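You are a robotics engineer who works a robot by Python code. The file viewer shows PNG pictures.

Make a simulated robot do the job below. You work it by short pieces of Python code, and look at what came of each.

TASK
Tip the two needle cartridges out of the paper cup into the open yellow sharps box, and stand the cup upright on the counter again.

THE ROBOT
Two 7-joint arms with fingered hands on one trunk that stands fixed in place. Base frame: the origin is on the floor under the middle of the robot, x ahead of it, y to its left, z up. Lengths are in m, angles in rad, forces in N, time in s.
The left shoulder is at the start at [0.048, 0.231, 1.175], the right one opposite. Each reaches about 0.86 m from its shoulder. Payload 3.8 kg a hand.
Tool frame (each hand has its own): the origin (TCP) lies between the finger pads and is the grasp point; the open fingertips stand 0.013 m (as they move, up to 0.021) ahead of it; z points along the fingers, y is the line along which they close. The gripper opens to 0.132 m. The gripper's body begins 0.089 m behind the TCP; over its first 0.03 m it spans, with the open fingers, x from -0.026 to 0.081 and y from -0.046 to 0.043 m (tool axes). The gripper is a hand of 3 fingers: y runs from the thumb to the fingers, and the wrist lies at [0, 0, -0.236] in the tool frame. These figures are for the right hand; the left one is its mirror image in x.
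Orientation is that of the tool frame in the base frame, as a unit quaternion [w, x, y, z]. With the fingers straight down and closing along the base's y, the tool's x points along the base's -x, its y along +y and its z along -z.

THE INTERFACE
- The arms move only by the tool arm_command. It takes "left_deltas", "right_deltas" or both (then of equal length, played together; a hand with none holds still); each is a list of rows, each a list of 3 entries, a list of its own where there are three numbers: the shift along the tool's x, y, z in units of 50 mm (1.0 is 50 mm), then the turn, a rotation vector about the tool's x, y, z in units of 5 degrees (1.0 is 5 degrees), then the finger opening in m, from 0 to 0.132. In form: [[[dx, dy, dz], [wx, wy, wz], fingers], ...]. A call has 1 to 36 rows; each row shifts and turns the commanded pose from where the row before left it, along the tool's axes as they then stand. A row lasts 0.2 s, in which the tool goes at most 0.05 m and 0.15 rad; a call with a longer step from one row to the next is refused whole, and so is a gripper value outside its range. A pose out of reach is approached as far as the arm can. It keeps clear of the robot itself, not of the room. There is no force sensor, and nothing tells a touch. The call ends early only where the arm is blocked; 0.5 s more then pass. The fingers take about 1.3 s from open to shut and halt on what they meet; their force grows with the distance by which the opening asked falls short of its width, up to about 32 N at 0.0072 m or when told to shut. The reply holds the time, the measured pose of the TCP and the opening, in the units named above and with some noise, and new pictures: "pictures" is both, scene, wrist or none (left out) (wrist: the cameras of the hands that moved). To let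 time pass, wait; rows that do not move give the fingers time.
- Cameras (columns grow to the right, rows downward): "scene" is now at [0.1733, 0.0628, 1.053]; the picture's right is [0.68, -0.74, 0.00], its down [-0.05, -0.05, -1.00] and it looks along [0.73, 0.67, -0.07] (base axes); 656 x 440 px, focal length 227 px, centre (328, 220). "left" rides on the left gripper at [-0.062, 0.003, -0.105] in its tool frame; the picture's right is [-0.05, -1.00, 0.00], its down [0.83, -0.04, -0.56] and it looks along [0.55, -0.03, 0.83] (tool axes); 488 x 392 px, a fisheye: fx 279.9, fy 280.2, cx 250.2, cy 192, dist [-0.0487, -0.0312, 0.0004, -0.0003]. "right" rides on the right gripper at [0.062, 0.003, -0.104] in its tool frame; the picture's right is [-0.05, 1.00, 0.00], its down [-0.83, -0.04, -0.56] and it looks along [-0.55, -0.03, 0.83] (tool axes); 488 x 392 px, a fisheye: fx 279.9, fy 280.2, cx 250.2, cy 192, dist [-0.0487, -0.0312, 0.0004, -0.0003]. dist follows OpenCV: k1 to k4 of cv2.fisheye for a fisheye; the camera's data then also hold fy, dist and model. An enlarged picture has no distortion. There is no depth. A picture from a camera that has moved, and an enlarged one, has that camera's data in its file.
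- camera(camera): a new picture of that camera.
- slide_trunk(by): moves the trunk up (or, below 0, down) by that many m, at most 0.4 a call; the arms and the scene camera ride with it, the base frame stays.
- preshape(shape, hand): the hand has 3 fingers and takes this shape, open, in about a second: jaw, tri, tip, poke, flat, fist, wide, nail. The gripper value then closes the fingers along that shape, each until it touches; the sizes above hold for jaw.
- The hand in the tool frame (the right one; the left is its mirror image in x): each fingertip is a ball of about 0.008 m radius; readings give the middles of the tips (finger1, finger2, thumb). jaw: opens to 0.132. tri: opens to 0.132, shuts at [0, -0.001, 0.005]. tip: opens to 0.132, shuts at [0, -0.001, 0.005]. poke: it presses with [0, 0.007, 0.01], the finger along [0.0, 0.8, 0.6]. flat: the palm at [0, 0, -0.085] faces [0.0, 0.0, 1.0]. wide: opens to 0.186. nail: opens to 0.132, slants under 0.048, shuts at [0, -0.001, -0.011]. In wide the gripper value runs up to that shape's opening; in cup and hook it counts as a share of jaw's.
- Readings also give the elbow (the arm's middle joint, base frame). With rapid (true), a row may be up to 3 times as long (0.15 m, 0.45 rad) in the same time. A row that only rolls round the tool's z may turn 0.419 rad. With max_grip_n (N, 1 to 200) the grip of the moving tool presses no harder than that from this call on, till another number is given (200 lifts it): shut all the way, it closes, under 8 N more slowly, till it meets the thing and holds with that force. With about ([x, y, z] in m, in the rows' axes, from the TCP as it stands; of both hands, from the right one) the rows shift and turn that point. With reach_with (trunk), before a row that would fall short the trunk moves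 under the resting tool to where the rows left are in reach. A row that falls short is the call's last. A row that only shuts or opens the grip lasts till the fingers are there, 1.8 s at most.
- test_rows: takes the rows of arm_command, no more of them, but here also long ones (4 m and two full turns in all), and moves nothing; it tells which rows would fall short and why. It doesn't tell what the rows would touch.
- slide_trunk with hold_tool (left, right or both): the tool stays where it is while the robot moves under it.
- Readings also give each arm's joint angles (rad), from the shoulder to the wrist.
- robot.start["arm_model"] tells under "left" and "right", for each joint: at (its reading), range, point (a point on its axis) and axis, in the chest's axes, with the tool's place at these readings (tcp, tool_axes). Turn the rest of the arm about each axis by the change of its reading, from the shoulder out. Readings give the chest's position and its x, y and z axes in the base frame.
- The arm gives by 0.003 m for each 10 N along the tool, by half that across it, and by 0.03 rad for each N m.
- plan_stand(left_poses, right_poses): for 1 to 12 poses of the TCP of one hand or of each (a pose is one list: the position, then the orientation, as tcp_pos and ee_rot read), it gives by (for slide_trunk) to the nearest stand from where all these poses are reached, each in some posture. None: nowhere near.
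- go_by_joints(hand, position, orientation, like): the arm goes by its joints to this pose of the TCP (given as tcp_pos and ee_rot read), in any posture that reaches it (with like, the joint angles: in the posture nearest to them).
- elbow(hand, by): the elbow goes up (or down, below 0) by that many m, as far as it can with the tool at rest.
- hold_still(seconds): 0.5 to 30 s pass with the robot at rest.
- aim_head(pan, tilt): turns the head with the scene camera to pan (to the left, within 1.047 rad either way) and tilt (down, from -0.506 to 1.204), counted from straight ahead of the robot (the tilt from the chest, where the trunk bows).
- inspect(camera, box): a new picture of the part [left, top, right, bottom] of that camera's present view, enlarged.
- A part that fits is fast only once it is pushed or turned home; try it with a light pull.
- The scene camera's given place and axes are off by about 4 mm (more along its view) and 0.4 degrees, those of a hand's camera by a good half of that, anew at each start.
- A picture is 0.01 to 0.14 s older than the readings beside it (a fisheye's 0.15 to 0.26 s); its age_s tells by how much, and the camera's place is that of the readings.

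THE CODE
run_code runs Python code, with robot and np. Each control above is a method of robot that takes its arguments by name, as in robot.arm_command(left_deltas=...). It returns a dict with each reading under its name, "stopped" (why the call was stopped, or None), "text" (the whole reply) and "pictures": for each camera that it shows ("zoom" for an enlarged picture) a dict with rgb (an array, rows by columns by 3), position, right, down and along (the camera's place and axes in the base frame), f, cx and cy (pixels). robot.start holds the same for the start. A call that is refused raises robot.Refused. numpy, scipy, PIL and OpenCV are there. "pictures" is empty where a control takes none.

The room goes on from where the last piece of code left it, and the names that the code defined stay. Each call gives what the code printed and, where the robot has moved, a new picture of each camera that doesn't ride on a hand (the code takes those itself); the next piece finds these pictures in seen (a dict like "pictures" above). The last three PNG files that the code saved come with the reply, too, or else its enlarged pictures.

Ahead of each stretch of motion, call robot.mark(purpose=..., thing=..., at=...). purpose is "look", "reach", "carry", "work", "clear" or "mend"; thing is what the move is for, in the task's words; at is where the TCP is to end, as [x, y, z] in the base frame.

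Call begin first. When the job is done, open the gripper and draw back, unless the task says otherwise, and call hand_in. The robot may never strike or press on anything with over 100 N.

Request:
begin()

```text
The code runs in /workdir/runs/start0.
time_s: 0.0
left_tcp_pos: [0.2735, 0.3427, 1.3481]
left_ee_rot: [0.002, 0.0, 1.0, 0.002]
left_finger_gap: 0.132
left_shape: jaw
left_fingertips: [[-0.011, 0.0744, 0.0048], [0.0112, 0.0744, 0.0051], [0.0, -0.0748, 0.0033]]
left_joint angles: [2.96, 0.079, 1.635, 1.574, -2.576, -2.011, 0.269]
left_elbow: [0.1882, 0.0954, 1.4353]
right_tcp_pos: [0.3039, 0.0073, 1.3486]
right_ee_rot: [0.0, 0.0, 1.0, 0.0]
right_finger_gap: 0.1319
right_shape: jaw
right_fingertips: [[0.0119, 0.0739, 0.0047], [-0.012, 0.0743, 0.0052], [0.0001, -0.0747, 0.0034]]
right_joint angles: [2.782, 0.714, -1.34, 1.244, 2.459, -2.011, -0.182]
right_elbow: [0.2356, -0.2401, 1.4365]
trunk travel left (down, up): [-0.441, 0.041]
chest position: [0.0152, -0.0006, 1.1455]
chest axes: [[0.9559, 0.0004, -0.2938], [-0.0004, 1.0, 0.0], [0.2938, 0.0001, 0.9559]]
head pan, tilt: [0.742, 0.07]
at 0 s; pictures: scene
```

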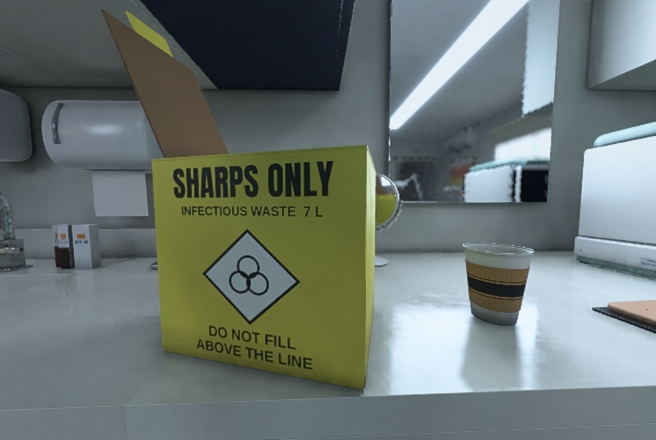

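```python
import json
from PIL import Image
print({k:(v if k not in('pictures',) else None) for k,v in robot.start.items()})
for c in ['scene','left','right']:
    r=robot.camera(camera=c)
    p=r['pictures'][c]
    print(c,{k:v for k,v in p.items() if k!='rgb'})
    Image.fromarray(p['rgb']).resize((p['rgb'].shape[1]*2,p['rgb'].shape[0]*2),Image.LANCZOS).save(f'{c}0.png')
```

```text
{'stopped': None, 'text': 'time_s: 0.0\nleft_tcp_pos: [0.2735, 0.3427, 1.3481]\nleft_ee_rot: [0.002, 0.0, 1.0, 0.002]\nleft_finger_gap: 0.132\nleft_shape: jaw\nleft_fingertips: [[-0.011, 0.0744, 0.0048], [0.0112, 0.0744, 0.0051], [0.0, -0.0748, 0.0033]]\nleft_joint angles: [2.96, 0.079, 1.635, 1.574, -2.576, -2.011, 0.269]\nleft_elbow: [0.1882, 0.0954, 1.4353]\nright_tcp_pos: [0.3039, 0.0073, 1.3486]\nright_ee_rot: [0.0, 0.0, 1.0, 0.0]\nright_finger_gap: 0.1319\nright_shape: jaw\nright_fingertips: [[0.0119, 0.0739, 0.0047], [-0.012, 0.0743, 0.0052], [0.0001, -0.0747, 0.0034]]\nright_joint angles: [2.782, 0.714, -1.34, 1.244, 2.459, -2.011, -0.182]\nright_elbow: [0.2356, -0.2401, 1.4365]\ntrunk travel left (down, up): [-0.441, 0.041]\nchest position: [0.0152, -0.0006, 1.1455]\nchest axes: [[0.9559, 0.0004, -0.2938], [-0.0004, 1.0, 0.0], [0.2938, 0.0001, 0.9559]]\nhead pan, tilt: [0.742, 0.07]', 'time_s': 0.0, 'left_tcp_pos': [0.2735, 0.3427, 1.3481], 'left_ee_rot': [0.002, 0.0, 1.0, 0.002], 'left_finger_gap': 0.132, 'left_shape': 'jaw', 'left_fingertips': [[-0.011, 0.0744, 0.0048], [0.0112, 0.0744, 0.0051], [0.0, -0.0748, 0.0033]], 'left_joint angles': [2.96, 0.079, 1.635, 1.574, -2.576, -2.011, 0.269], 'left_elbow': [0.1882, 0.0954, 1.4353], 'right_tcp_pos': [0.3039, 0.0073, 1.3486], 'right_ee_rot': [0.0, 0.0, 1.0, 0.0], 'right_finger_gap': 0.1319, 'right_shape': 'jaw', 'right_fingertips':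 [[0.0119, 0.0739, 0.0047], [-0.012, 0.0743, 0.0052], [0.0001, -0.0747, 0.0034]], 'right_joint angles': [2.782, 0.714, -1.34, 1.244, 2.459, -2.011, -0.182], 'right_elbow': [0.2356, -0.2401, 1.4365], 'trunk travel left (down, up)': [-0.441, 0.041], 'chest position': [0.0152, -0.0006, 1.1455], 'chest axes': [[0.9559, 0.0004, -0.2938], [-0.0004, 1.0, 0.0], [0.2938, 0.0001, 0.9559]], 'head pan, tilt': [0.742, 0.07], 'pictures': None, 'arm_model': {'left': {'at': [2.96008, 0.07871, 1.6345, 1.57394, -2.57576, -2.0101, 0.26808], 'range': [[-1.15192, 2.96706], [-0.40143, 2.56563], [-2.56563, 2.56563], [0.03491, 2.51327], [-2.86234, 2.86234], [-2.00713, 2.00713], [-3.00197, 3.00197]], 'point': [[0.02, 0.1739, 0.0], [0.0237, 0.2309, 0.0387], [0.0407, 0.1832, 0.121], [0.0835, 0.0976, 0.3276], [0.0984, 0.1661, 0.3985], [0.119, 0.3425, 0.4956], [0.1353, 0.3426, 0.4431]], 'axis': [[0.0, -0.9553, -0.2955], [-0.9836, -0.0534, 0.1725], [-0.1762, 0.4933, -0.8518], [-0.979, 0.0021, 0.2037], [-0.1017, -0.8714, -0.4799], [0.9211, -0.2647, 0.2855], [-0.2969, -0.0033, 0.9549]], 'slides': [False, False, False, False, False, False, False], 'tcp': [0.1892, 0.3432, 0.2699], 'tool_axes': [[-0.9549, -0.0002, -0.2969], [-0.0012, 1.0, 0.003], [0.2969, 0.0033, -0.9549]]}, 'right': {'at': [2.78223, 0.71384, -1.34041, 1.24407, 2.45882, -2.0101, -0.18169], 'range': [[-1.15192, 2.96706], [-0.40143, 2.56563], [-2.56563, 2.56563], [0.03491, 2.51327], [-2.86234, 2.86234], [-2.00713, 2.00713], [-3.00197, 3.00197]], 'point': [[0.02, -0.1739, 0.0], [0.0272, -0.2312, 0.0377], [0.0583, -0.2439, 0.1284], [0.1287, -0.2444, 0.3449], [0.1414, -0.1727, 0.413], [0.1478, 0.0073, 0.5052], [0.1639, 0.0074, 0.4527]], 'axis': [[0.0, -0.9553, 0.2955], [0.9361, -0.1039, -0.3359], [0.3219, -0.1309, 0.9377], [-0.9437, -0.124, 0.3067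], [0.0312, 0.8895, 0.4558], [0.9399, -0.1812, 0.2893], [0.2944, 0.0014, -0.9557]], 'slides': [False, False, False, False, False, False, False], 'tcp': [0.2173, 0.0077, 0.2794], 'tool_axes': [[-0.9557, 0.0006, -0.2944], [0.0002, 1.0, 0.0015], [0.2944, 0.0014, -0.9557]]}}}
scene {'position': array([0.1733, 0.0628, 1.053 ]), 'right': array([ 0.6762, -0.7367,  0.    ]), 'down': array([-0.051 , -0.0468, -0.9976]), 'along': array([ 0.735 ,  0.6745, -0.0693]), 'f': 227.4, 'cx': 328.0, 'cy': 220.0, 'age_s': 0.026}
left {'position': array([0.3361, 0.346 , 1.452 ]), 'right': array([ 0.0511, -0.9987, -0.0028]), 'down': array([-0.8322, -0.044 ,  0.5528]), 'along': array([-0.5522, -0.026 , -0.8333]), 'f': 279.9, 'cx': 250.2, 'cy': 192.0, 'fy': 280.2, 'dist': array([-0.0487, -0.0312,  0.0004, -0.0003]), 'model': 'fisheye', 'age_s': 0.205}
right {'position': array([0.2424, 0.0106, 1.453 ]), 'right': array([0.0506, 0.9987, 0.0011]), 'down': array([ 0.8305, -0.0426,  0.5554]), 'along': array([ 0.5548, -0.0271, -0.8315]), 'f': 279.9, 'cx': 250.2, 'cy': 192.0, 'fy': 280.2, 'dist': array([-0.0487, -0.0312,  0.0004, -0.0003]), 'model': 'fisheye', 'age_s': 0.169}
at 0 s; pictures: scene0.png, left0.png, right0.png
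```

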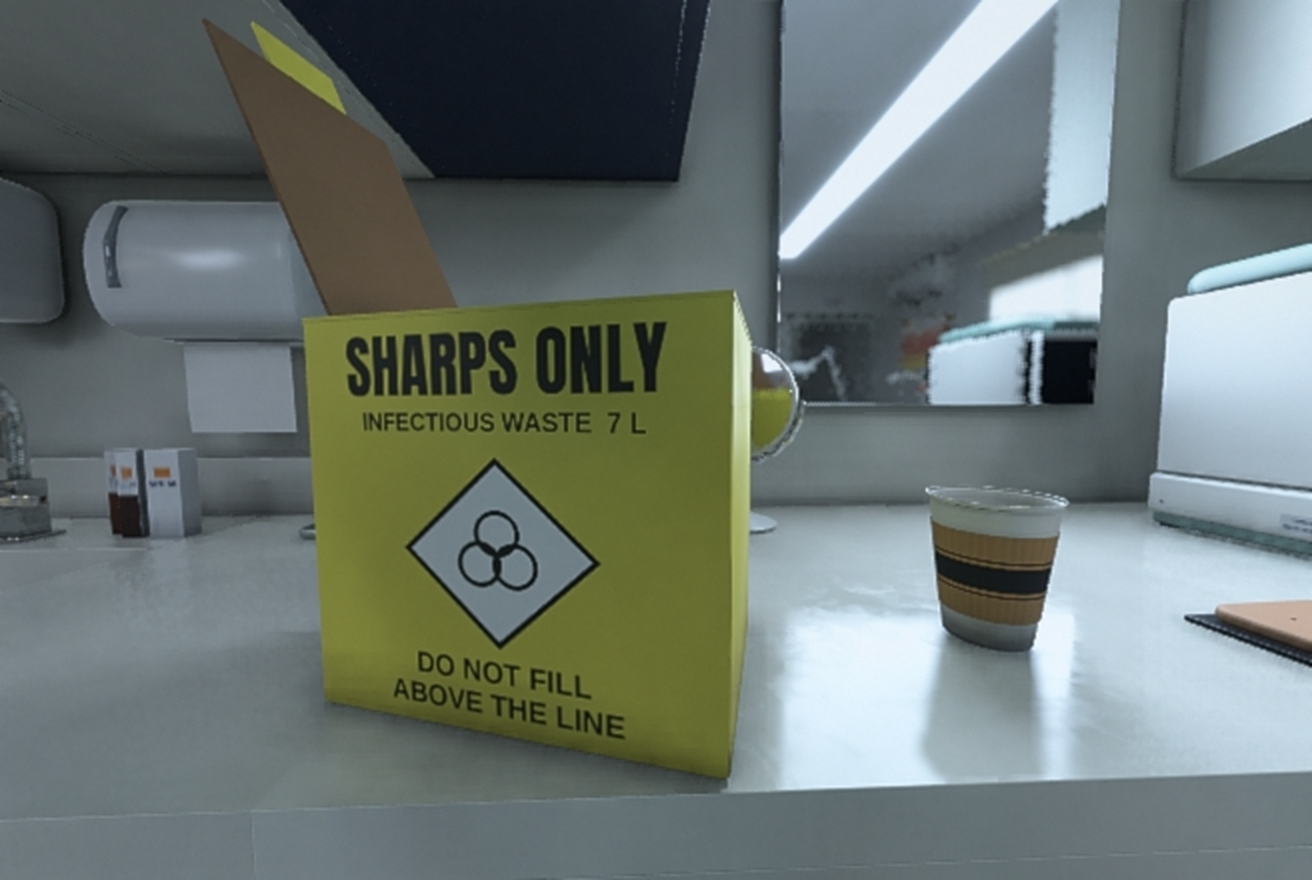

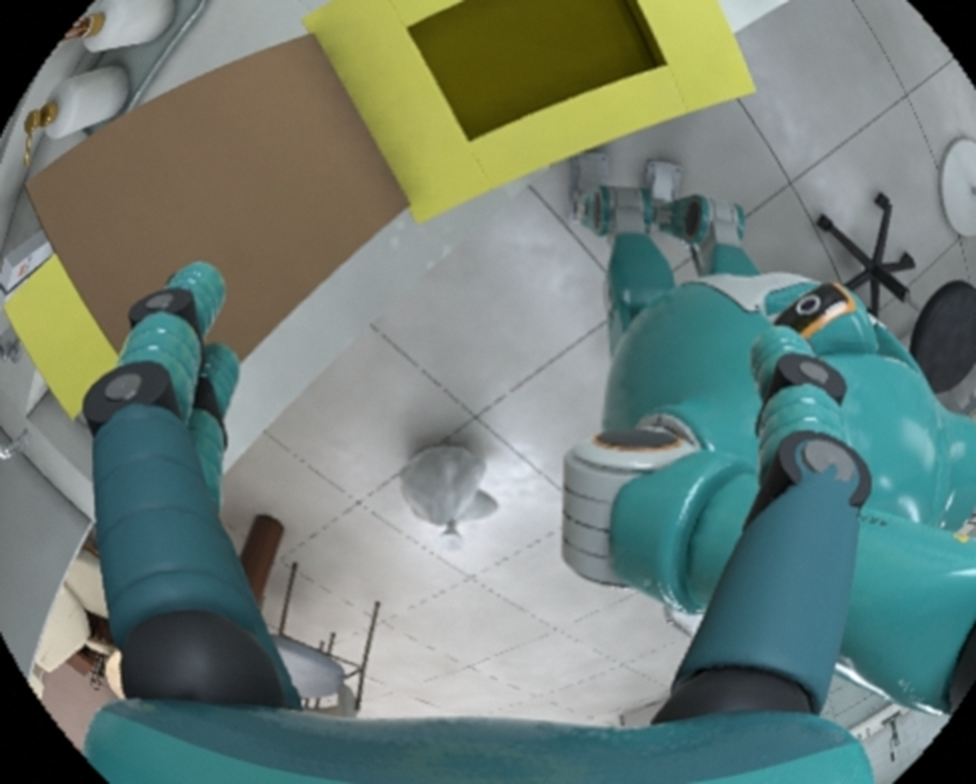

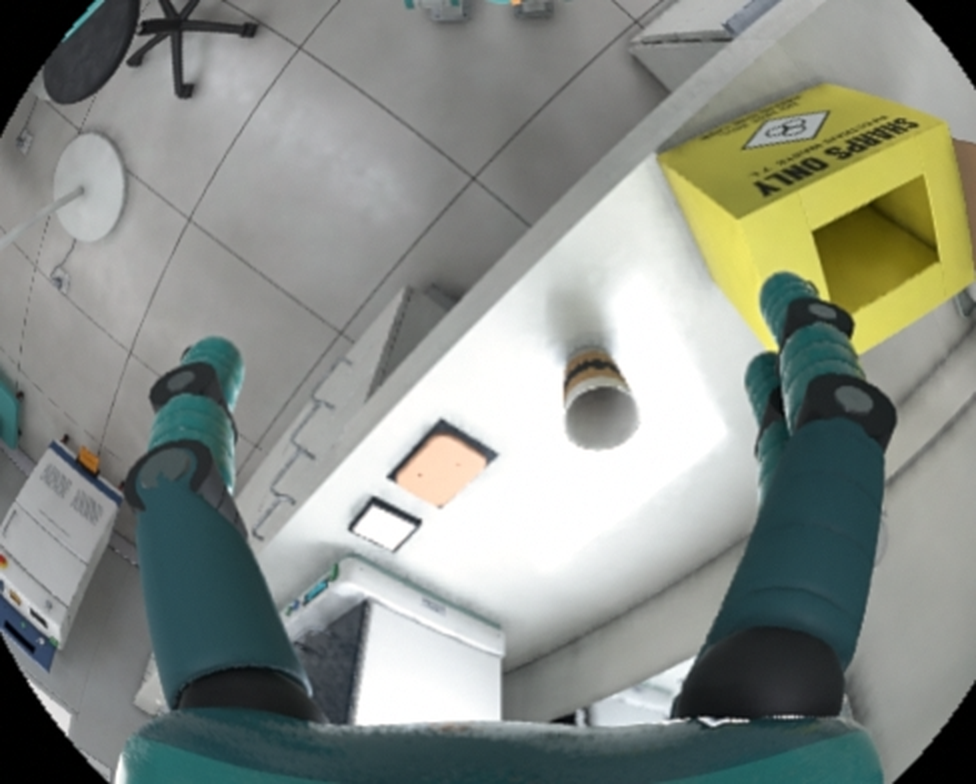

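```python
import cv2
from scipy.spatial.transform import Rotation as Rot
P={}
def snap(c,name):
    P[name]=robot.camera(camera=c)['pictures'][c]; return P[name]
def zoom(c,box,name):
    r=robot.inspect(camera=c,box=box); p=r['pictures']['zoom']; P[name]=p
    Image.fromarray(p['rgb']).save(name+'.png')
    print(name,p['rgb'].shape,{k:v for k,v in p.items() if k!='rgb'})
    return p
def ray(p,u,v):
    if p.get('model')=='fisheye':
        K=np.array([[p['f'],0,p['cx']],[0,p['fy'],p['cy']],[0,0,1]])
        xy=cv2.fisheye.undistortPoints(np.array([[[u,v]]],float),K,np.array(p['dist'],float))[0,0]
    else: xy=[(u-p['cx'])/p['f'],(v-p['cy'])/p.get('fy',p['f'])]
    d=np.array(p['along'])+xy[0]*np.array(p['right'])+xy[1]*np.array(p['down'])
    return np.array(p['position']),d/np.linalg.norm(d)
def proj(p,X):
    X=np.atleast_2d(X)-p['position']
    c=np.stack([X@p['right'],X@p['down'],X@p['along']],1)
    if p.get('model')=='fisheye':
        r=np.hypot(c[:,0],c[:,1]); th=np.arctan2(r,c[:,2]); k=p['dist']
        td=th*(1+k[0]*th**2+k[1]*th**4+k[2]*th**6+k[3]*th**8)
        return np.stack([p['cx']+p['f']*td*c[:,0]/r,p['cy']+p['fy']*td*c[:,1]/r],1)
    return np.stack([p['cx']+p['f']*c[:,0]/c[:,2],p['cy']+p.get('fy',p['f'])*c[:,1]/c[:,2]],1)
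def tri(*rs):
    A=np.zeros((3,3));b=np.zeros(3)
    for o,d in rs:
        M=np.eye(3)-np.outer(d,d);A+=M;b+=M@o
    X=np.linalg.solve(A,b)
    return X,[float(np.linalg.norm(np.cross(X-o,d))) for o,d in rs]
def atz(r,z):
    o,d=r; return o+d*(z-o[2])/d[2]
for c in ['scene','left','right']: snap(c,c+'0')
zoom('scene',[440,225,560,345],'s_cup')
zoom('right',[255,150,345,240],'r_cup')
zoom('right',[310,20,488,198],'r_box')
```

```text
s_cup (440, 656, 3) {'position': array([0.1733, 0.0628, 1.053 ]), 'right': array([ 0.6762, -0.7367,  0.    ]), 'down': array([-0.051 , -0.0468, -0.9976]), 'along': array([ 0.735 ,  0.6745, -0.0693]), 'f': 833.9, 'cx': -302.7, 'cy': -18.3, 'age_s': 0.026}
r_cup (488, 488, 3) {'position': array([0.2424, 0.0106, 1.453 ]), 'right': array([0.0506, 0.9987, 0.0011]), 'down': array([ 0.8305, -0.0426,  0.5554]), 'along': array([ 0.5548, -0.0271, -0.8315]), 'f': 1428.9, 'cx': -25.1, 'cy': 227.1, 'age_s': 0.169}
r_box (488, 488, 3) {'position': array([0.2424, 0.0106, 1.453 ]), 'right': array([0.0506, 0.9987, 0.0011]), 'down': array([ 0.8305, -0.0426,  0.5554]), 'along': array([ 0.5548, -0.0271, -0.8315]), 'f': 224.2, 'cx': 7.0, 'cy': 480.6, 'age_s': 0.169}
at 0 s; pictures: s_cup.png, r_cup.png, r_box.png
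```

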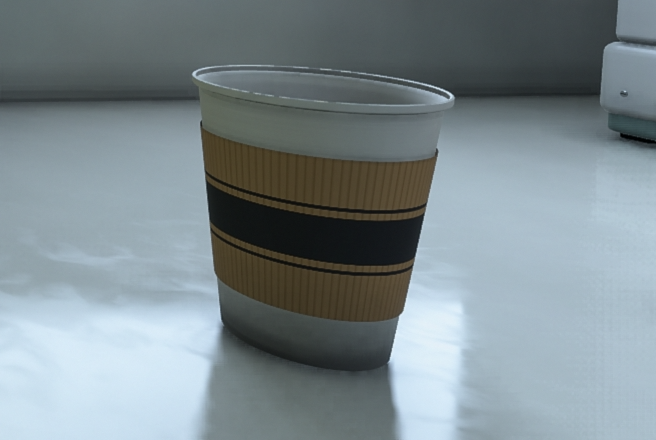

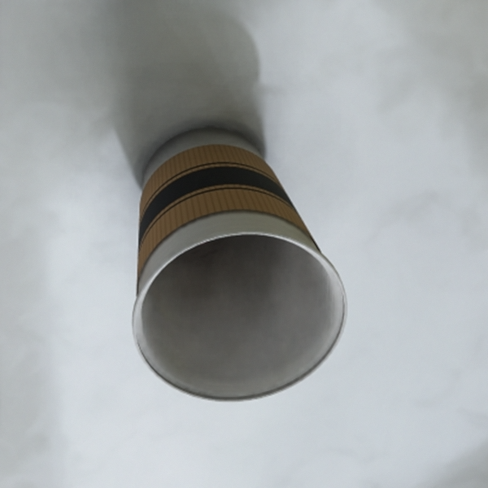

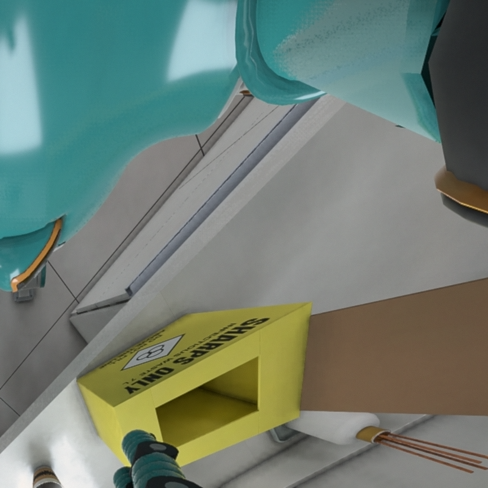

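```python
np.set_printoptions(precision=4,suppress=True)
S,L,R=P['scene0'],P['left0'],P['right0']
h=lambda p,u,v: ray(p,u/2-0.25,v/2-0.25)
print('cup rim',tri(ray(P['s_cup'],323,88),ray(P['r_cup'],240,316)))
print('TFR',tri(h(S,734,290),h(R,738,218),h(L,755,90)))
print('TFL',tri(h(S,304,319),h(R,948,122),h(L,417,221)))
print('BFR',tri(h(S,728,778),h(R,658,155)))
print('BFL',tri(h(S,325,699),h(R,826,85)))
print('oFL',tri(h(R,924,175),h(L,470,140)))
print('oFR',tri(h(R,812,231),h(L,667,65)))
print('oBL',tri(h(R,938,262),h(L,408,27)))
print('lid tip',tri(h(S,204,19),h(L,220,390)), tri(h(S,385,142),h(L,27,184)))
zoom('right',[365,60,488,183],'r_box')
zoom('left',[140,0,390,130],'l_box')
```

```text
cup rim (array([0.6047, 0.1027, 0.9844]), [0.0005576481879053551, 0.0005576481879053798])
TFR (array([0.3454, 0.1748, 1.1013]), [0.003409129360756956, 0.004545802568386884, 0.004994979753223986])
TFL (array([0.2307, 0.3929, 1.1028]), [0.0023598490383276542, 0.003655241981286163, 0.003418683062708567])
BFR (array([0.3436, 0.172 , 0.8818]), [0.0015697438298128367, 0.0015697438298126955])
BFL (array([0.2325, 0.3833, 0.8803]), [0.0015075875001258352, 0.0015075875001259252])
oFL (array([0.2867, 0.3628, 1.0954]), [0.0034551288343519174, 0.0034551288343519343])
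oFR (array([0.3513, 0.2407, 1.0945]), [0.0036583905189308753, 0.0036583905189308073])
oBL (array([0.3651, 0.4048, 1.0926]), [0.004394652160889467, 0.004394652160889554])
lid tip (array([0.2077, 0.4562, 1.2815]), [0.005588107527185311, 0.005588107527185363]) (array([0.3219, 0.5366, 1.2958]), [0.00234378156984363, 0.002343781569843725])
r_box (488, 488, 3) {'position': array([0.2424, 0.0106, 1.453 ]), 'right': array([0.0506, 0.9987, 0.0011]), 'down': array([ 0.8305, -0.0426,  0.5554]), 'along': array([ 0.5548, -0.0271, -0.8315]), 'f': 410.8, 'cx': -180.7, 'cy': 436.1, 'age_s': 0.169}
l_box (488, 488, 3) {'position': array([0.3361, 0.346 , 1.452 ]), 'right': array([ 0.0511, -0.9987, -0.0028]), 'down': array([-0.8322, -0.044 ,  0.5528]), 'along': array([-0.5522, -0.026 , -0.8333]), 'f': 378.1, 'cx': 205.9, 'cy': 479.9, 'age_s': 0.205}
at 0 s; pictures: r_box.png, l_box.png
```

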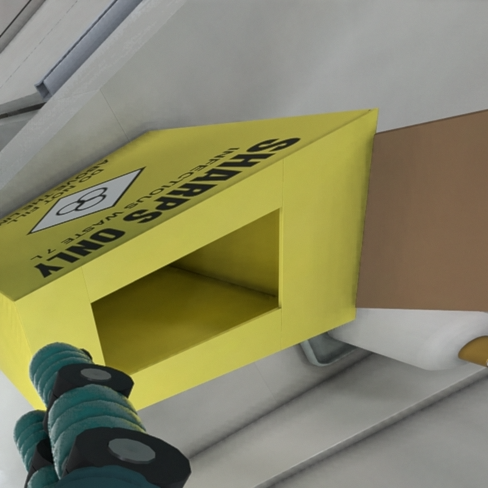

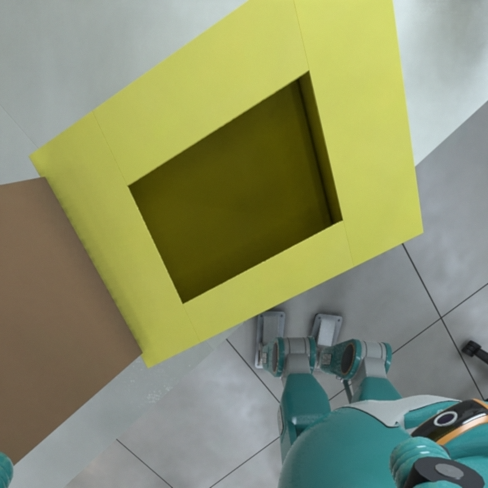

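```python
lb,rb=P['l_box'],P['r_box']
for n,a,b in [('oFL',(183,303),(280,208)),('oFR',(342,219),(91,303)),('oBL',(128,186),(279,307)),('TFL',(148,367),(378,109)),('TFR',(423,231),(15,300)),('TBL',(30,156),(355,319))]:
    print(n,tri(ray(lb,*a),ray(rb,*b)))
for z in [1.095,1.1]:
    O=np.array([atz(ray(lb,*a),z) for a in [(183,303),(342,219),(309,71),(128,186)]]); print(O,O.mean(0),[np.linalg.norm(O[i]-O[(i+1)%4]) for i in range(4)])
    print([atz(ray(lb,*a),z) for a in [(148,367),(423,231),(30,156)]])
# cup fit
from scipy.optimize import least_squares
sc,rc=P['s_cup'],P['r_cup']
rim_s=[(192,75),(455,99),(260,66),(330,69),(400,79),(230,94),(300,107),(380,112),(430,109)]
rim_r=[(132,322),(347,305),(240,232),(232,401),(170,260),(310,248),(160,376),(312,372)]
bot_s=[(222,322),(260,350),(300,364),(350,371),(388,362)]
bot_r=[(205,128),(160,148),(250,142),(144,175)]
def res(x):
    cx,cy,zt,rt,zb,rb_=x; t=np.linspace(0,2*np.pi,1500); out=[]
    for p,pts,z,r in[(sc,rim_s,zt,rt),(rc,rim_r,zt,rt),(sc,bot_s,zb,rb_),(rc,bot_r,zb,rb_)]:
        uv=proj(p,np.stack([cx+r*np.cos(t),cy+r*np.sin(t),z+0*t],1))
        out+= [np.min(np.linalg.norm(uv-np.array(q),axis=1)) for q in pts]
    return np.array(out)
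f=least_squares(res,[0.605,0.103,0.984,0.045,0.88,0.03],diff_step=1e-4); print(f.x,f.fun)
```

```text
oFL (array([0.2859, 0.3628, 1.0957]), [0.004045294863856042, 0.004045294863855974])
oFR (array([0.3516, 0.2405, 1.0952]), [0.003824699178379404, 0.003824699178379572])
oBL (array([0.3637, 0.4055, 1.0945]), [0.0038986114881007857, 0.0038986114881008186])
TFL (array([0.2287, 0.3947, 1.097 ]), [0.0034286148898749094, 0.0034286148898749237])
TFR (array([0.3466, 0.1747, 1.0945]), [0.003164751927193935, 0.0031647519271939387])
TBL (array([0.3768, 0.4741, 1.098 ]), [0.003714848741768063, 0.003714848741768003])
[[0.2818 0.364  1.095 ]
 [0.348  0.2417 1.095 ]
 [0.4263 0.2835 1.095 ]
 [0.3599 0.4065 1.095 ]] [0.354  0.3239 1.095 ] [np.float64(0.13902729057800312), np.float64(0.08875332682437775), np.float64(0.1397921041126071), np.float64(0.08887574146328155)]
[array([0.2247, 0.3961, 1.095 ]), array([0.3435, 0.1761, 1.095 ]), array([0.3735, 0.4762, 1.095 ])]
[[0.2826 0.3638 1.1   ]
 [0.3478 0.2432 1.1   ]
 [0.425  0.2844 1.1   ]
 [0.3596 0.4057 1.1   ]] [0.3537 0.3242 1.1   ] [np.float64(0.1370801296455381), np.float64(0.08751028303131923), np.float64(0.13783423150598792), np.float64(0.08763098317948205)]
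[array([0.2262, 0.3954, 1.1   ]), array([0.3434, 0.1785, 1.1   ]), array([0.373 , 0.4744, 1.1   ])]
[0.6069 0.1039 0.9842 0.0443 0.877  0.0302] [7.3948 2.9271 3.4563 4.4334 3.4246 2.4708 3.3676 1.4533 1.9621 4.578
 5.5848 0.2784 0.9723 0.7484 4.2349 0.3442 4.2729 4.7419 2.9463 2.3333
 0.0592 6.7072 0.2897 1.404  4.1971 2.0537]
at 0 s; pictures: none, as the robot has not moved
```

```python
st=robot.start
AM=st['arm_model']['right']
Cp=np.array(st['chest position']);Ca=np.array(st['chest axes']).T
def fk(q,AM=AM,Cp=Cp,Ca=Ca,full=False):
    Rm=np.eye(3);t=np.zeros(3);pts=[];axs=[]
    for i in range(7):
        a=np.array(AM['axis'][i]);a=a/np.linalg.norm(a);p=np.array(AM['point'][i])
        pts.append(Cp+Ca@(Rm@p+t));axs.append(Ca@Rm@a)
        Ri=Rot.from_rotvec(a*(q[i]-AM['at'][i])).as_matrix()
        t=Rm@(p-Ri@p)+t;Rm=Rm@Ri
    pos=Cp+Ca@(Rm@np.array(AM['tcp'])+t);Rt=Ca@Rm@np.array(AM['tool_axes']).T
    return (pos,Rt,np.array(pts),np.array(axs)) if full else (pos,Rt)
q0=np.array(st['right_joint angles'])
print(fk(q0,full=True))
print('zero',fk(np.zeros(7),full=True))
zc=0.878
print('counter edge',[atz(h(S,*a),zc) for a in [(0,818),(730,792),(1312,773)]])
print('counter back',[atz(h(S,*a),zc) for a in [(210,517),(800,507),(1140,503)]])
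print('edge from R',[atz(h(R,*a),zc) for a in [(262,555),(450,345),(660,152)]])
print('mat',[atz(h(R,*a),zc) for a in [(443,420),(498,456),(390,475)]], atz(h(S,1185,619),zc))
print('autoclave',[atz(h(R,*a),zc+0.02) for a in [(348,558),(503,630)]], atz(h(S,1152,522),zc))
```

```text
(array([0.3049, 0.007 , 1.3488]), array([[-1.    , -0.0003,  0.0002],
       [-0.0003,  1.    ,  0.001 ],
       [-0.0002,  0.0009, -1.    ]]), array([[ 0.0344, -0.1745,  1.1396],
       [ 0.0524, -0.2318,  1.1735],
       [ 0.1088, -0.2445,  1.2511],
       [ 0.2397, -0.245 ,  1.4373],
       [ 0.2718, -0.1733,  1.4987],
       [ 0.3049,  0.0067,  1.5851],
       [ 0.3049,  0.0068,  1.5301]]), array([[ 0.0872, -0.9553,  0.2825],
       [ 0.7961, -0.1036, -0.5963],
       [ 0.5834, -0.1309,  0.8016],
       [-0.8118, -0.1247,  0.5705],
       [ 0.1633,  0.8894,  0.4269],
       [ 0.9836, -0.1806,  0.    ],
       [ 0.0002,  0.001 , -1.    ]]))
zero (array([-0.2171, -0.2436,  0.3211]), array([[-0.0004,  0.9559, -0.2936],
       [ 1.    ,  0.0003, -0.0001],
       [ 0.    , -0.2937, -0.956 ]]), array([[ 0.0344, -0.1745,  1.1396],
       [ 0.0344, -0.2435,  1.1396],
       [ 0.006 , -0.2435,  1.0471],
       [-0.0321, -0.2435,  0.8227],
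       [-0.0883, -0.2436,  0.7404],
       [-0.1478, -0.2437,  0.547 ],
       [-0.1639, -0.2436,  0.4945]]), array([[ 0.0872, -0.9553,  0.2825],
       [-0.9559, -0.0004,  0.2937],
       [-0.2937, -0.0001, -0.9559],
       [ 0.0004, -1.    , -0.    ],
       [-0.2938, -0.0001, -0.9559],
       [ 0.0004, -1.    , -0.    ],
       [-0.2936, -0.0001, -0.9559]]))
counter edge [array([0.118 , 0.3942, 0.878 ]), array([0.3409, 0.1709, 0.878 ]), array([ 0.5397, -0.0296,  0.878 ])]
counter back [array([0.2195, 1.0886, 0.878 ]), array([0.9386, 0.4168, 0.878 ]), array([ 1.4001, -0.0348,  0.878 ])]
edge from R [array([ 0.9723, -0.4563,  0.878 ]), array([ 0.5668, -0.0656,  0.878 ]), array([0.3413, 0.1737, 0.878 ])]
mat [array([ 0.6775, -0.0859,  0.878 ]), array([ 0.7425, -0.018 ,  0.878 ]), array([ 0.7726, -0.1737,  0.878 ])] [ 0.7432 -0.0131  0.878 ]
autoclave [array([ 0.9416, -0.2755,  0.898 ]), array([ 1.1694, -0.0317,  0.898 ])] [ 1.2051 -0.0335  0.878 ]
at 0 s; pictures: none, as the robot has not moved
```

```python
lo,hi=np.array(AM['range']).T
def Rg(az,pitch,up=True):
    az,pitch=np.radians([az,pitch])
    z=np.array([np.cos(az)*np.cos(pitch),np.sin(az)*np.cos(pitch),-np.sin(pitch)])
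    x=np.array([np.cos(az)*np.sin(pitch),np.sin(az)*np.sin(pitch),np.cos(pitch)])*(1 if up else -1)
    return np.stack([x,np.cross(z,x),z],1)
def ik(pos,Rt,qi,w=0.02,qref=None):
    qref=qi if qref is None else qref
    def r(q):
        p,Rm=fk(q)
        return np.r_[(p-pos)*10,Rot.from_matrix(Rm@Rt.T).as_rotvec()*2,w*(q-qref)]
    f=least_squares(r,np.clip(qi,lo+1e-3,hi-1e-3),bounds=(lo,hi))
    return f.x,np.linalg.norm(f.fun[:6])
def quat(Rm):
    q=Rot.from_matrix(Rm).as_quat(); return [float(q[3]),float(q[0]),float(q[1]),float(q[2])]
def Rq(q): return Rot.from_quat([q[1],q[2],q[3],q[0]]).as_matrix()
def interp(p0,R0,p1,R1,n):
    rv=Rot.from_matrix(R0.T@R1).as_rotvec()
    return [(p0+(p1-p0)*s,R0@Rot.from_rotvec(rv*s).as_matrix()) for s in np.arange(1,n+1)/n]
def follow(path,q):
    qs=[];es=[]
    for p,Rm in path:
        q,e=ik(p,Rm,q);qs.append(q);es.append(e)
    return np.array(qs),np.array(es)
p0=np.array(st['right_tcp_pos']);R0=Rq(st['right_ee_rot'])
cup=np.array([0.606,0.103,0.935])
for up in(True,False):
  for az,pi in[(45,10),(60,10),(45,25)]:
    R1=Rg(az,pi,up);pre=cup-0.11*R1[:,2]
    qs,es=follow(interp(p0,R0,pre,R1,25)+interp(pre,R1,cup,R1,4),q0)
    print(up,az,pi,qs[-1],es.max(),fk(qs[-1],full=True)[2][3])
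    for azp in(60,80):
        R2=Rg(azp,pi,up);p2=np.array([0.40,0.24,1.2]);R3=Rot.from_rotvec(-np.radians(130)*np.array([np.cos(np.radians(azp)),np.sin(np.radians(azp)),0])).as_matrix()@R2
        q2,e2=follow(interp(cup,R1,p2,R2,10)+interp(p2,R2,np.array([0.38,0.29,1.19]),R3,12),qs[-1])
        print('     ',azp,q2[9],q2[-1],round(e2.max(),3),fk(q2[-1],full=True)[2][3])
```

```text
True 45 10 [ 1.9093  0.6057 -2.0344  1.6858  2.5932  0.795   0.8964] 0.0003648125220961813 [ 0.3812 -0.2767  1.1747]
      60 [ 2.9671  0.4506 -2.206   2.0743  2.8623  0.7102  1.4793] [ 1.2956 -0.1096 -0.8929  1.9812  2.8623  1.1128 -3.002 ] 0.501 [ 0.296  -0.1139  0.9678]
      80 [ 2.4113  0.7266 -1.7305  1.9596  2.688   0.2652  1.0004] [ 2.9671  0.1135 -2.3487  1.9589  2.7047  1.2114 -0.4947] 0.0 [ 0.199  -0.0646  1.4091]
True 60 10 [ 1.3859  0.7087 -1.2926  1.546   2.5617  0.0967  0.2843] 8.04982930648412e-05 [ 0.3436 -0.3503  1.0444]
      60 [ 2.9671  0.4506 -2.206   2.0743  2.8623  0.7102  1.4793] [ 1.2956 -0.1096 -0.8929  1.9812  2.8623  1.1128 -3.002 ] 0.501 [ 0.296  -0.1139  0.9678]
      80 [ 2.3563  0.7335 -1.6663  1.96    2.8623  0.2446  0.7882] [ 2.954   0.1268 -2.3366  1.9595  2.7001  1.2027 -0.5146] 0.0 [ 0.2034 -0.0683  1.4089]
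True 45 25 [ 2.3131  0.4081 -2.4288  1.6875  2.7667  0.6364  1.3006] 0.0005644374395783699 [ 0.358  -0.1886  1.2807]
      60 [ 2.9671  0.5285 -2.1398  1.9294  2.8623  0.2256  1.4783] [ 1.8328  0.0749 -1.314   1.9085  2.7602  1.494  -2.2245] 0.996 [ 0.3586 -0.1147  1.1218]
      80 [ 2.6275  0.6876 -1.8378  1.8364  2.5321 -0.0478  1.3566] [ 1.7324  0.2801 -1.2691  1.9811  2.7296  0.9922 -2.1273] 0.327 [ 0.3765 -0.1854  1.1079]
False 45 10 [ 1.5231  0.6867 -1.513   1.6912 -0.4171 -0.5912  0.305 ] 0.00012130127366252088 [ 0.3597 -0.3316  1.0752]
      60 [ 2.2444  0.6254 -1.4175  2.0978  0.3968 -0.8435  0.149 ] [ 2.9671  0.1131 -2.092   2.003   0.1289 -1.2261 -0.9234] 0.0 [ 0.1929 -0.0601  1.4097]
      80 [ 2.2482  0.7369 -1.5403  1.9604  0.1184 -0.2357  0.3172] [ 2.7305  0.3119 -2.1253  1.9693 -0.4868 -1.0587 -0.8323] 0.0 [ 0.2695 -0.1259  1.3894]
False 60 10 [ 1.3318  0.6911 -1.2102  1.5448  0.0306 -0.0795 -0.383 ] 0.00010449075197996763 [ 0.3376 -0.3504  1.0293]
      60 [ 1.9427  0.5269 -1.1109  2.0916  0.4826 -0.9924 -0.2451] [ 2.6678  0.2517 -1.8715  2.0111  0.0617 -1.2622 -1.3105] 0.0 [ 0.2766 -0.1071  1.3715]
      80 [ 2.1128  0.7224 -1.382   1.9594  0.5505 -0.2836 -0.2079] [ 2.437   0.449  -1.8422  1.9772 -0.4642 -0.8907 -1.2226] 0.0 [ 0.3323 -0.1804  1.331 ]
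False 45 25 [ 1.6865  0.7035 -1.5432  1.7041  0.2379 -0.5681 -0.1239] 7.108190474260942e-05 [ 0.3715 -0.3209  1.1259]
      60 [ 2.3581  0.6295 -1.3785  1.9623  0.9801 -0.7724 -0.2336] [ 2.9671 -0.0611 -2.0359  1.9006  0.3847 -1.4935 -0.9644] 0.0 [ 0.1782 -0.0147  1.3785]
      80 [ 2.6993  0.6646 -1.9282  1.8351  0.9634  0.067  -0.1665] [ 2.8098  0.1051 -2.1472  1.9716 -0.1649 -1.4122 -0.8428] 0.0 [ 0.237  -0.0633  1.3794]
at 0 s; pictures: none, as the robot has not moved
```

```python
def ik_q1(pos,Rt,q1,qi):
    def r(x):
        p,Rm=fk(np.r_[q1,x]); return np.r_[(p-pos)*10,Rot.from_matrix(Rm@Rt.T).as_rotvec()*2]
    f=least_squares(r,qi[1:]); return np.r_[q1,f.x],np.linalg.norm(f.fun)
def scan(pos,Rt,qi):
    q=qi.copy()
    for q1 in np.arange(1.2,3.0,0.25):
        q,e=ik_q1(pos,Rt,q1,q); print('   ',q.round(2),round(e,3),fk(q,full=True)[2][3].round(2),'' if np.all((q>lo)&(q<hi)) else 'X')
qi=np.array([1.2,0.5,-1.2,1.8,2.8,0.6,0.3])
for az in(45,60):
    print('grasp',az);scan(cup,Rg(az,8),qi)
for az in(60,70,80,90):
    R2=Rg(az,8);R3=R2@Rot.from_rotvec([0,0,-np.radians(135)]).as_matrix()
    print('pour',az);scan(np.array([0.38,0.305,1.19]),R3,np.r_[qi[:6],-2])
```

```text
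grasp 45
    [ 1.2   0.6  -1.1   1.68  2.92  0.47 -0.27] 0.0 [ 0.32 -0.34  0.98] X
    [ 1.45  0.68 -1.44  1.68  2.67  0.57  0.27] 0.0 [ 0.35 -0.33  1.05] 
    [ 1.7   0.67 -1.77  1.68  2.57  0.71  0.66] 0.0 [ 0.37 -0.31  1.12] 
    [ 1.95  0.57 -2.12  1.67  2.55  0.87  1.  ] 0.0 [ 0.38 -0.26  1.18] 
    [ 2.2   0.32 -2.51  1.66  2.64  1.07  1.4 ] 0.0 [ 0.37 -0.17  1.24] 
    [ 2.45 -0.34 -3.14  1.69  3.01  1.27  2.16] 0.106 [0.27 0.   1.22] X
    [ 2.7  -0.57 -3.14  1.82  3.14  1.07  2.38] 0.554 [0.19 0.05 1.23] X
    [ 2.95 -0.95 -3.14  1.89  3.33  0.89  2.71] 0.889 [0.1  0.09 1.16] X
grasp 60
    [ 1.2   0.63 -1.03  1.53  4.14  0.11 -1.5 ] 0.0 [ 0.32 -0.35  0.99] X
    [ 1.45  0.72 -1.41  1.54  1.96  0.19  0.95] 0.0 [ 0.35 -0.35  1.06] 
    [ 1.7   0.71 -1.79  1.54  1.91  0.44  1.25] 0.0 [ 0.37 -0.32  1.12] 
    [ 1.95  0.6  -2.18  1.53  2.01  0.71  1.46] 0.0 [ 0.38 -0.27  1.18] 
    [ 2.2   0.29 -2.68  1.52  2.25  1.08  1.75] 0.0 [ 0.37 -0.17  1.23] X
    [ 2.45 -0.19 -3.14  1.66  2.65  1.3   2.16] 0.329 [ 0.3  -0.03  1.25] X
    [ 2.7  -0.41 -3.14  1.83  2.83  1.16  2.34] 0.821 [0.22 0.03 1.26] X
    [ 2.95 -0.85 -3.14  1.93  3.14  1.05  2.67] 1.201 [0.11 0.09 1.19] X
pour 60
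    [ 1.2  -0.43 -0.52  1.91  3.23  1.32 -3.75] 0.0 [ 0.23 -0.04  0.96] X
    [ 1.45 -0.11 -0.7   1.92  3.37  1.26 -3.32] 0.0 [ 0.32 -0.1   1.01] X
    [ 1.7   0.14 -0.91  1.94  3.46  1.15 -2.93] 0.0 [ 0.37 -0.15  1.1 ] X
    [ 1.95  0.3  -1.13  1.94  3.49  1.04 -2.57] 0.0 [ 0.38 -0.17  1.19] X
    [ 2.2   0.39 -1.36  1.95  3.47  0.94 -2.24] 0.0 [ 0.36 -0.18  1.27] X
    [ 2.45  0.42 -1.6   1.95  3.42  0.86 -1.89] 0.0 [ 0.33 -0.17  1.34] X
    [ 2.7   0.38 -1.83  1.95  3.32  0.79 -1.51] 0.0 [ 0.27 -0.14  1.39] X
    [ 2.95  0.27 -2.06  1.94  3.18  0.76 -1.08] 0.0 [ 0.21 -0.11  1.43] X
pour 70
    [ 1.2  -0.42 -0.41  1.88  3.49  1.3  -3.93] 0.0 [ 0.24 -0.05  0.96] X
    [ 1.45 -0.02 -0.66  1.9   3.63  1.1  -3.45] 0.0 [ 0.33 -0.13  1.02] X
    [ 1.7   0.24 -0.91  1.91  3.65  0.91 -3.04] 0.0 [ 0.37 -0.18  1.1 ] X
    [ 1.95  0.4  -1.17  1.92  3.57  0.75 -2.64] 0.0 [ 0.38 -0.2   1.19] X
    [ 2.2   0.48 -1.42  1.92  3.42  0.65 -2.21] 0.0 [ 0.36 -0.2   1.27] X
    [ 2.45  0.48 -1.67  1.92  3.19  0.61 -1.74] 0.0 [ 0.33 -0.19  1.34] X
    [ 2.7   0.42 -1.92  1.92  2.95  0.63 -1.24] 0.0 [ 0.28 -0.16  1.4 ] X
    [ 2.95  0.28 -2.18  1.91  2.75  0.72 -0.74] 0.0 [ 0.21 -0.11  1.43] 
pour 80
    [ 1.2  -0.48 -0.24  1.81  3.69  1.35 -4.19] 0.0 [ 0.23 -0.03  0.97] X
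    [ 1.45  0.03 -0.61  1.83  3.92  0.97 -3.67] 0.0 [ 0.34 -0.14  1.02] X
    [ 1.7   0.31 -0.91  1.84  3.93  0.68 -3.28] 0.0 [ 0.38 -0.2   1.11] X
    [ 1.95  0.46 -1.19  1.85  3.75  0.46 -2.81] 0.0 [ 0.38 -0.22  1.2 ] X
    [ 2.2   0.53 -1.47  1.85  3.3   0.35 -2.13] 0.0 [ 0.36 -0.22  1.28] X
    [ 2.45  0.52 -1.74  1.85  2.74  0.39 -1.35] 0.0 [ 0.33 -0.2   1.34] 
    [ 2.7   0.43 -2.02  1.84  2.43  0.55 -0.79] 0.0 [ 0.28 -0.16  1.39] 
    [ 2.95  0.25 -2.31  1.83  2.34  0.79 -0.39] 0.0 [ 0.21 -0.1   1.43] 
pour 90
    [ 1.2  -0.65 -0.    1.73  3.77  1.5  -4.5 ] 0.077 [ 0.2  -0.    0.98] X
    [ 1.45  0.03 -0.55  1.71  4.24  0.94 -3.98] 0.0 [ 0.34 -0.15  1.02] X
    [ 1.7   0.33 -0.9   1.72  4.39  0.54 -3.74] 0.0 [ 0.38 -0.21  1.11] X
    [ 1.95  0.48 -1.21  1.73  4.37  0.23 -3.46] 0.0 [ 0.38 -0.23  1.2 ] X
    [ 2.2   0.54 -1.51  1.74  5.54 -0.08 -4.41] 0.0 [ 0.36 -0.22  1.28] X
    [ 2.45  0.51 -1.81  1.73  5.01 -0.33 -3.66] 0.0 [ 0.33 -0.2   1.34] X
    [ 2.7   0.4  -2.12  1.73  5.05 -0.62 -3.46] 0.0 [ 0.28 -0.16  1.39] X
    [ 2.95  0.17 -2.45  1.72  5.19 -0.97 -3.24] 0.0 [ 0.21 -0.08  1.41] X
at 0 s; pictures: none, as the robot has not moved
```

```python
def scan(pos,Rt,qi,q1s):
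    q=qi.copy()
    for q1 in q1s:
        q,e=ik_q1(pos,Rt,q1,q); print('   ',q.round(2),round(e,3),fk(q,full=True)[2][3].round(2),'' if np.all((q>lo)&(q<hi)) else 'X')
qi=np.array([1.0,0.5,-0.9,1.6,0.1,-0.5,2.5])
for az in(35,45,55):
    Rr=Rg(az,5)
    print('pre',az);scan(cup-0.1*Rr[:,2],Rr,qi,np.arange(0.8,1.5,0.15))
    print('grasp',az);scan(cup,Rr,qi,np.arange(0.95,1.5,0.15))
print('lift');scan(np.array([0.56,0.13,1.15]),Rg(50,5),qi,np.arange(1.3,2.2,0.2))
print('over');scan(np.array([0.43,0.24,1.19]),Rg(60,5),qi,np.arange(1.3,2.2,0.2))
print(robot.plan_stand(right_poses=[list(cup)+quat(Rg(45,5)),[0.38,0.305,1.19]+quat(Rg(60,5)@Rot.from_rotvec([0,0,-2.36]).as_matrix())])['text'])
```

```text
pre 35
    [ 0.8   0.56 -0.87  2.08 -0.34 -0.76  2.6 ] 0.0 [ 0.23 -0.36  0.9 ] 
    [ 0.95  0.67 -1.04  2.09 -0.43 -0.84  2.86] 0.0 [ 0.26 -0.38  0.94] 
    [ 1.1   0.74 -1.21  2.09 -0.48 -0.91  3.06] 0.0 [ 0.29 -0.39  0.98] X
    [ 1.25  0.78 -1.38  2.09 -0.51 -0.99  3.23] 0.0 [ 0.32 -0.38  1.02] X
    [ 1.4   0.79 -1.55  2.09 -0.52 -1.06  3.39] 0.0 [ 0.34 -0.37  1.05] X
grasp 35
    [ 0.95  0.35 -0.81  1.69 -0.3  -0.6   2.55] 0.0 [ 0.27 -0.29  0.9 ] 
    [ 1.1   0.48 -1.02  1.69 -0.4  -0.68  2.88] 0.0 [ 0.3  -0.31  0.95] 
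    [ 1.25  0.55 -1.22  1.7  -0.45 -0.76  3.14] 0.0 [ 0.33 -0.32  0.99] X
    [ 1.4   0.59 -1.41  1.7  -0.47 -0.83  3.35] 0.0 [ 0.35 -0.31  1.03] X
pre 45
    [ 0.8   0.67 -0.78  2.02 -0.04 -0.48  2.42] 0.0 [ 0.23 -0.39  0.92] 
    [ 0.95  0.79 -0.98  2.03 -0.31 -0.51  2.84] 0.0 [ 0.26 -0.41  0.96] 
    [ 1.1   0.86 -1.17  2.03 -0.48 -0.58  3.14] 0.0 [ 0.28 -0.42  1.  ] X
    [ 1.25  0.91 -1.36  2.04 -0.59 -0.66  3.36] 0.0 [ 0.3  -0.42  1.04] X
    [ 1.4   0.92 -1.54  2.04 -0.66 -0.74  3.54] 0.0 [ 0.32 -0.41  1.07] X
grasp 45
    [ 0.95  0.41 -0.76  1.65  0.08 -0.39  2.22] 0.0 [ 0.27 -0.3   0.91] 
    [ 1.1   0.54 -0.99  1.65 -0.26 -0.41  2.78] 0.0 [ 0.3  -0.33  0.95] 
    [ 1.25  0.62 -1.2   1.66 -0.48 -0.48  3.18] 0.0 [ 0.33 -0.34  1.  ] X
    [ 1.4   0.66 -1.41  1.66 -0.59 -0.57  3.47] 0.0 [ 0.35 -0.34  1.04] X
pre 55
    [ 0.8   0.7  -0.67  1.9   0.82 -0.29  1.61] 0.0 [ 0.23 -0.4   0.92] 
    [ 0.95  0.84 -0.9   1.9   0.11 -0.18  2.47] 0.0 [ 0.26 -0.43  0.97] 
    [ 1.1   0.93 -1.12  1.91 -0.6  -0.23  3.3 ] 0.0 [ 0.28 -0.43  1.01] X
    [ 1.25  0.97 -1.32  1.91 -0.9  -0.33  3.69] 0.0 [ 0.3  -0.43  1.05] X
    [ 1.4   0.99 -1.51  1.91 -1.01 -0.44  3.9 ] 0.0 [ 0.31 -0.43  1.08] X
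grasp 55
    [ 0.95  0.41 -0.66  1.56  0.93 -0.31  1.36] 0.0 [ 0.27 -0.31  0.91] 
    [ 1.1   0.56 -0.93  1.57  0.34 -0.16  2.18] 0.0 [ 0.3  -0.34  0.96] 
    [ 1.25  0.65 -1.17  1.57 -0.6  -0.19  3.31] 0.0 [ 0.33 -0.35  1.  ] X
    [ 1.4   0.7  -1.39  1.58 -0.93 -0.31  3.8 ] 0.0 [ 0.35 -0.35  1.04] X
lift
    [ 1.3   0.47 -0.63  1.94  0.47 -0.87  2.17] 0.0 [ 0.34 -0.29  1.01] 
    [ 1.5   0.68 -0.91  1.95  0.37 -0.74  2.57] 0.0 [ 0.36 -0.33  1.08] 
    [ 1.7   0.8  -1.17  1.96  0.23 -0.67  2.92] 0.0 [ 0.37 -0.35  1.15] 
    [ 1.9   0.85 -1.42  1.96  0.08 -0.64  3.26] 0.0 [ 0.36 -0.34  1.21] X
    [ 2.1   0.85 -1.66  1.96 -0.08 -0.64  3.59] 0.0 [ 0.35 -0.33  1.26] X
over
    [ 1.3  -0.   -0.56  2.02  0.35 -1.19  1.98] 0.0 [ 0.32 -0.15  0.98] 
    [ 1.5   0.27 -0.77  2.03  0.38 -1.06  2.36] 0.0 [ 0.36 -0.21  1.05] 
    [ 1.7   0.44 -0.98  2.04  0.35 -0.95  2.69] 0.0 [ 0.38 -0.24  1.12] 
    [ 1.9   0.55 -1.19  2.05  0.29 -0.87  2.99] 0.0 [ 0.38 -0.25  1.19] 
    [ 2.1   0.61 -1.4   2.05  0.2  -0.81  3.29] 0.0 [ 0.37 -0.25  1.25] X
by: 0.0
at 0 s; pictures: scene
```

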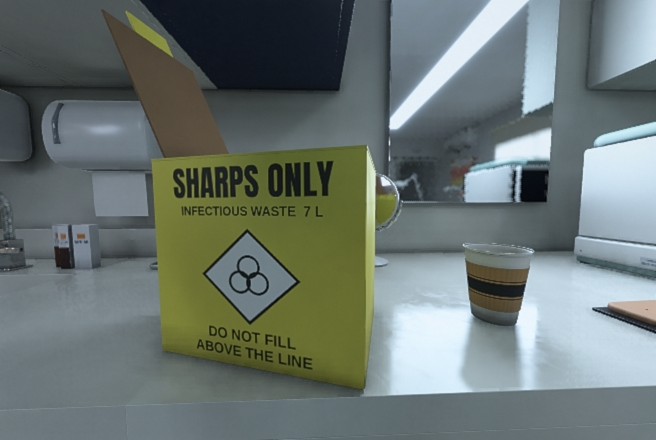

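```python
def rows_from(p,Rm,poses,g):
    rows=[]
    for i,(p1,R1) in enumerate(poses):
        gi=g[i] if np.ndim(g) else g
        rows.append([[float(v) for v in Rm.T@(p1-p)/0.05],[float(v) for v in Rot.from_matrix(Rm.T@R1).as_rotvec()/np.radians(5)],float(gi)])
        p,Rm=p1,R1
    return rows
Rz=lambda d: Rot.from_rotvec([0,0,np.radians(d)]).as_matrix()
for up in(True,False):
  for azp in(60,75):
    R1=Rg(45,6,up);pre=cup-0.1*R1[:,2];R2=Rg(azp,6,up)
    poses=interp(p0,R0,pre,R1,6)+[(cup,R1),(np.array([0.57,0.13,1.15]),Rg(50,6,up)),(np.array([0.43,0.24,1.19]),R2)]+[(np.array([0.38,0.305,1.19]),R2@Rz(-a)) for a in(45,90,115,135)]
    print(up,azp,robot.test_rows(right_deltas=rows_from(p0,R0,poses,0.132))['text'])
```

```text
True 60 right hand would fall short: row 10, 11, 12, 13 (row 10: joint 1, 5 at its end (1 is at the shoulder); short by 0.076 m and 0.733 rad; another posture of the arm reaches the last pose; with reach_with the robot looks for a place from which the rows are in reach)
right fingertips at the last pose, as now bent (base frame): [[0.333, 0.344, 1.234], [0.348, 0.337, 1.25], [0.426, 0.278, 1.137]]
True 75 every row is in reach
right fingertips at the last pose, as now bent (base frame): [[0.324, 0.33, 1.234], [0.341, 0.328, 1.25], [0.432, 0.29, 1.137]]
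False 60 every row is in reach
right fingertips at the last pose, as now bent (base frame): [[0.433, 0.275, 1.146], [0.418, 0.282, 1.129], [0.339, 0.34, 1.243]]
False 75 every row is in reach
right fingertips at the last pose, as now bent (base frame): [[0.439, 0.29, 1.146], [0.423, 0.293, 1.129], [0.332, 0.328, 1.243]]
at 0 s; pictures: scene
```

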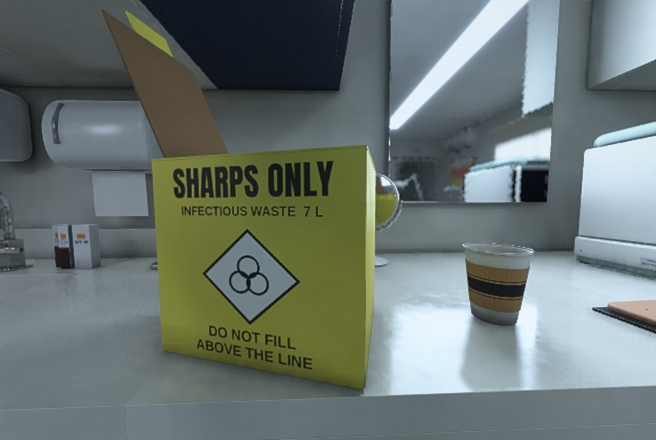

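```python
R1=Rg(45,6);pre=cup-0.11*R1[:,2]+np.array([0,0,0.01])
qt,e=ik_q1(pre,R1,0.9,np.array([0.9,0.73,-0.88,2.03,-0.17,-0.5,2.63]));print(qt,e)
for s in np.linspace(0,1,13):
    p,Rm,pts,_=fk(q0+(qt-q0)*s,full=True)
    print(round(s,2),p.round(3),'z',Rm[:,2].round(2),'x',Rm[:,0].round(2),'wrist',pts[5].round(2),'elbow',pts[3].round(2),'x+y',round(p[0]+p[1],2))
```

```text
[ 0.9     0.7849 -0.8912  2.0862 -0.1328 -0.5381  2.6438] 6.537799416672064e-12
0.0 [0.305 0.007 1.349] z [ 0.  0. -1.] x [-1. -0. -0.] wrist [0.3  0.01 1.59] elbow [ 0.24 -0.24  1.44] x+y 0.31
0.08 [0.376 0.015 1.298] z [ 0.09  0.04 -1.  ] x [-0.95  0.29 -0.07] wrist [0.36 0.01 1.53] elbow [ 0.28 -0.25  1.41] x+y 0.39
0.17 [0.44  0.02  1.246] z [ 0.18  0.08 -0.98] x [-0.84  0.54 -0.11] wrist [0.4  0.   1.48] elbow [ 0.31 -0.26  1.37] x+y 0.46
0.25 [0.495 0.023 1.195] z [ 0.28  0.12 -0.95] x [-0.68  0.73 -0.11] wrist [ 0.43 -0.01  1.42] elbow [ 0.34 -0.28  1.33] x+y 0.52
0.33 [0.541 0.025 1.146] z [ 0.38  0.17 -0.91] x [-0.5   0.86 -0.05] wrist [ 0.45 -0.02  1.36] elbow [ 0.36 -0.29  1.28] x+y 0.57
0.42 [0.577 0.027 1.101] z [ 0.48  0.23 -0.85] x [-0.34  0.94  0.07] wrist [ 0.46 -0.03  1.3 ] elbow [ 0.37 -0.3   1.24] x+y 0.6
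0.5 [0.602 0.03  1.062] z [ 0.56  0.3  -0.77] x [-0.2   0.95  0.23] wrist [ 0.47 -0.04  1.24] elbow [ 0.37 -0.32  1.19] x+y 0.63
0.58 [0.615 0.032 1.029] z [ 0.63  0.38 -0.68] x [-0.1   0.91  0.41] wrist [ 0.47 -0.06  1.19] elbow [ 0.37 -0.34  1.14] x+y 0.65
0.67 [0.618 0.034 1.002] z [ 0.68  0.46 -0.58] x [-0.03  0.8   0.6 ] wrist [ 0.46 -0.07  1.14] elbow [ 0.36 -0.35  1.1 ] x+y 0.65
0.75 [0.61  0.035 0.982] z [ 0.71  0.53 -0.46] x [0.01 0.65 0.76] wrist [ 0.44 -0.09  1.09] elbow [ 0.34 -0.37  1.06] x+y 0.64
0.83 [0.591 0.034 0.969] z [ 0.73  0.6  -0.34] x [0.03 0.47 0.88] wrist [ 0.42 -0.11  1.05] elbow [ 0.32 -0.39  1.02] x+y 0.63
0.92 [0.564 0.031 0.961] z [ 0.72  0.65 -0.22] x [0.05 0.27 0.96] wrist [ 0.39 -0.12  1.01] elbow [ 0.28 -0.4   0.98] x+y 0.59
1.0 [0.529 0.026 0.956] z [ 0.7  0.7 -0.1] x [0.07 0.07 0.99] wrist [ 0.36 -0.14  0.98] elbow [ 0.25 -0.42  0.95] x+y 0.55
at 0 s; pictures: none, as the robot has not moved
```

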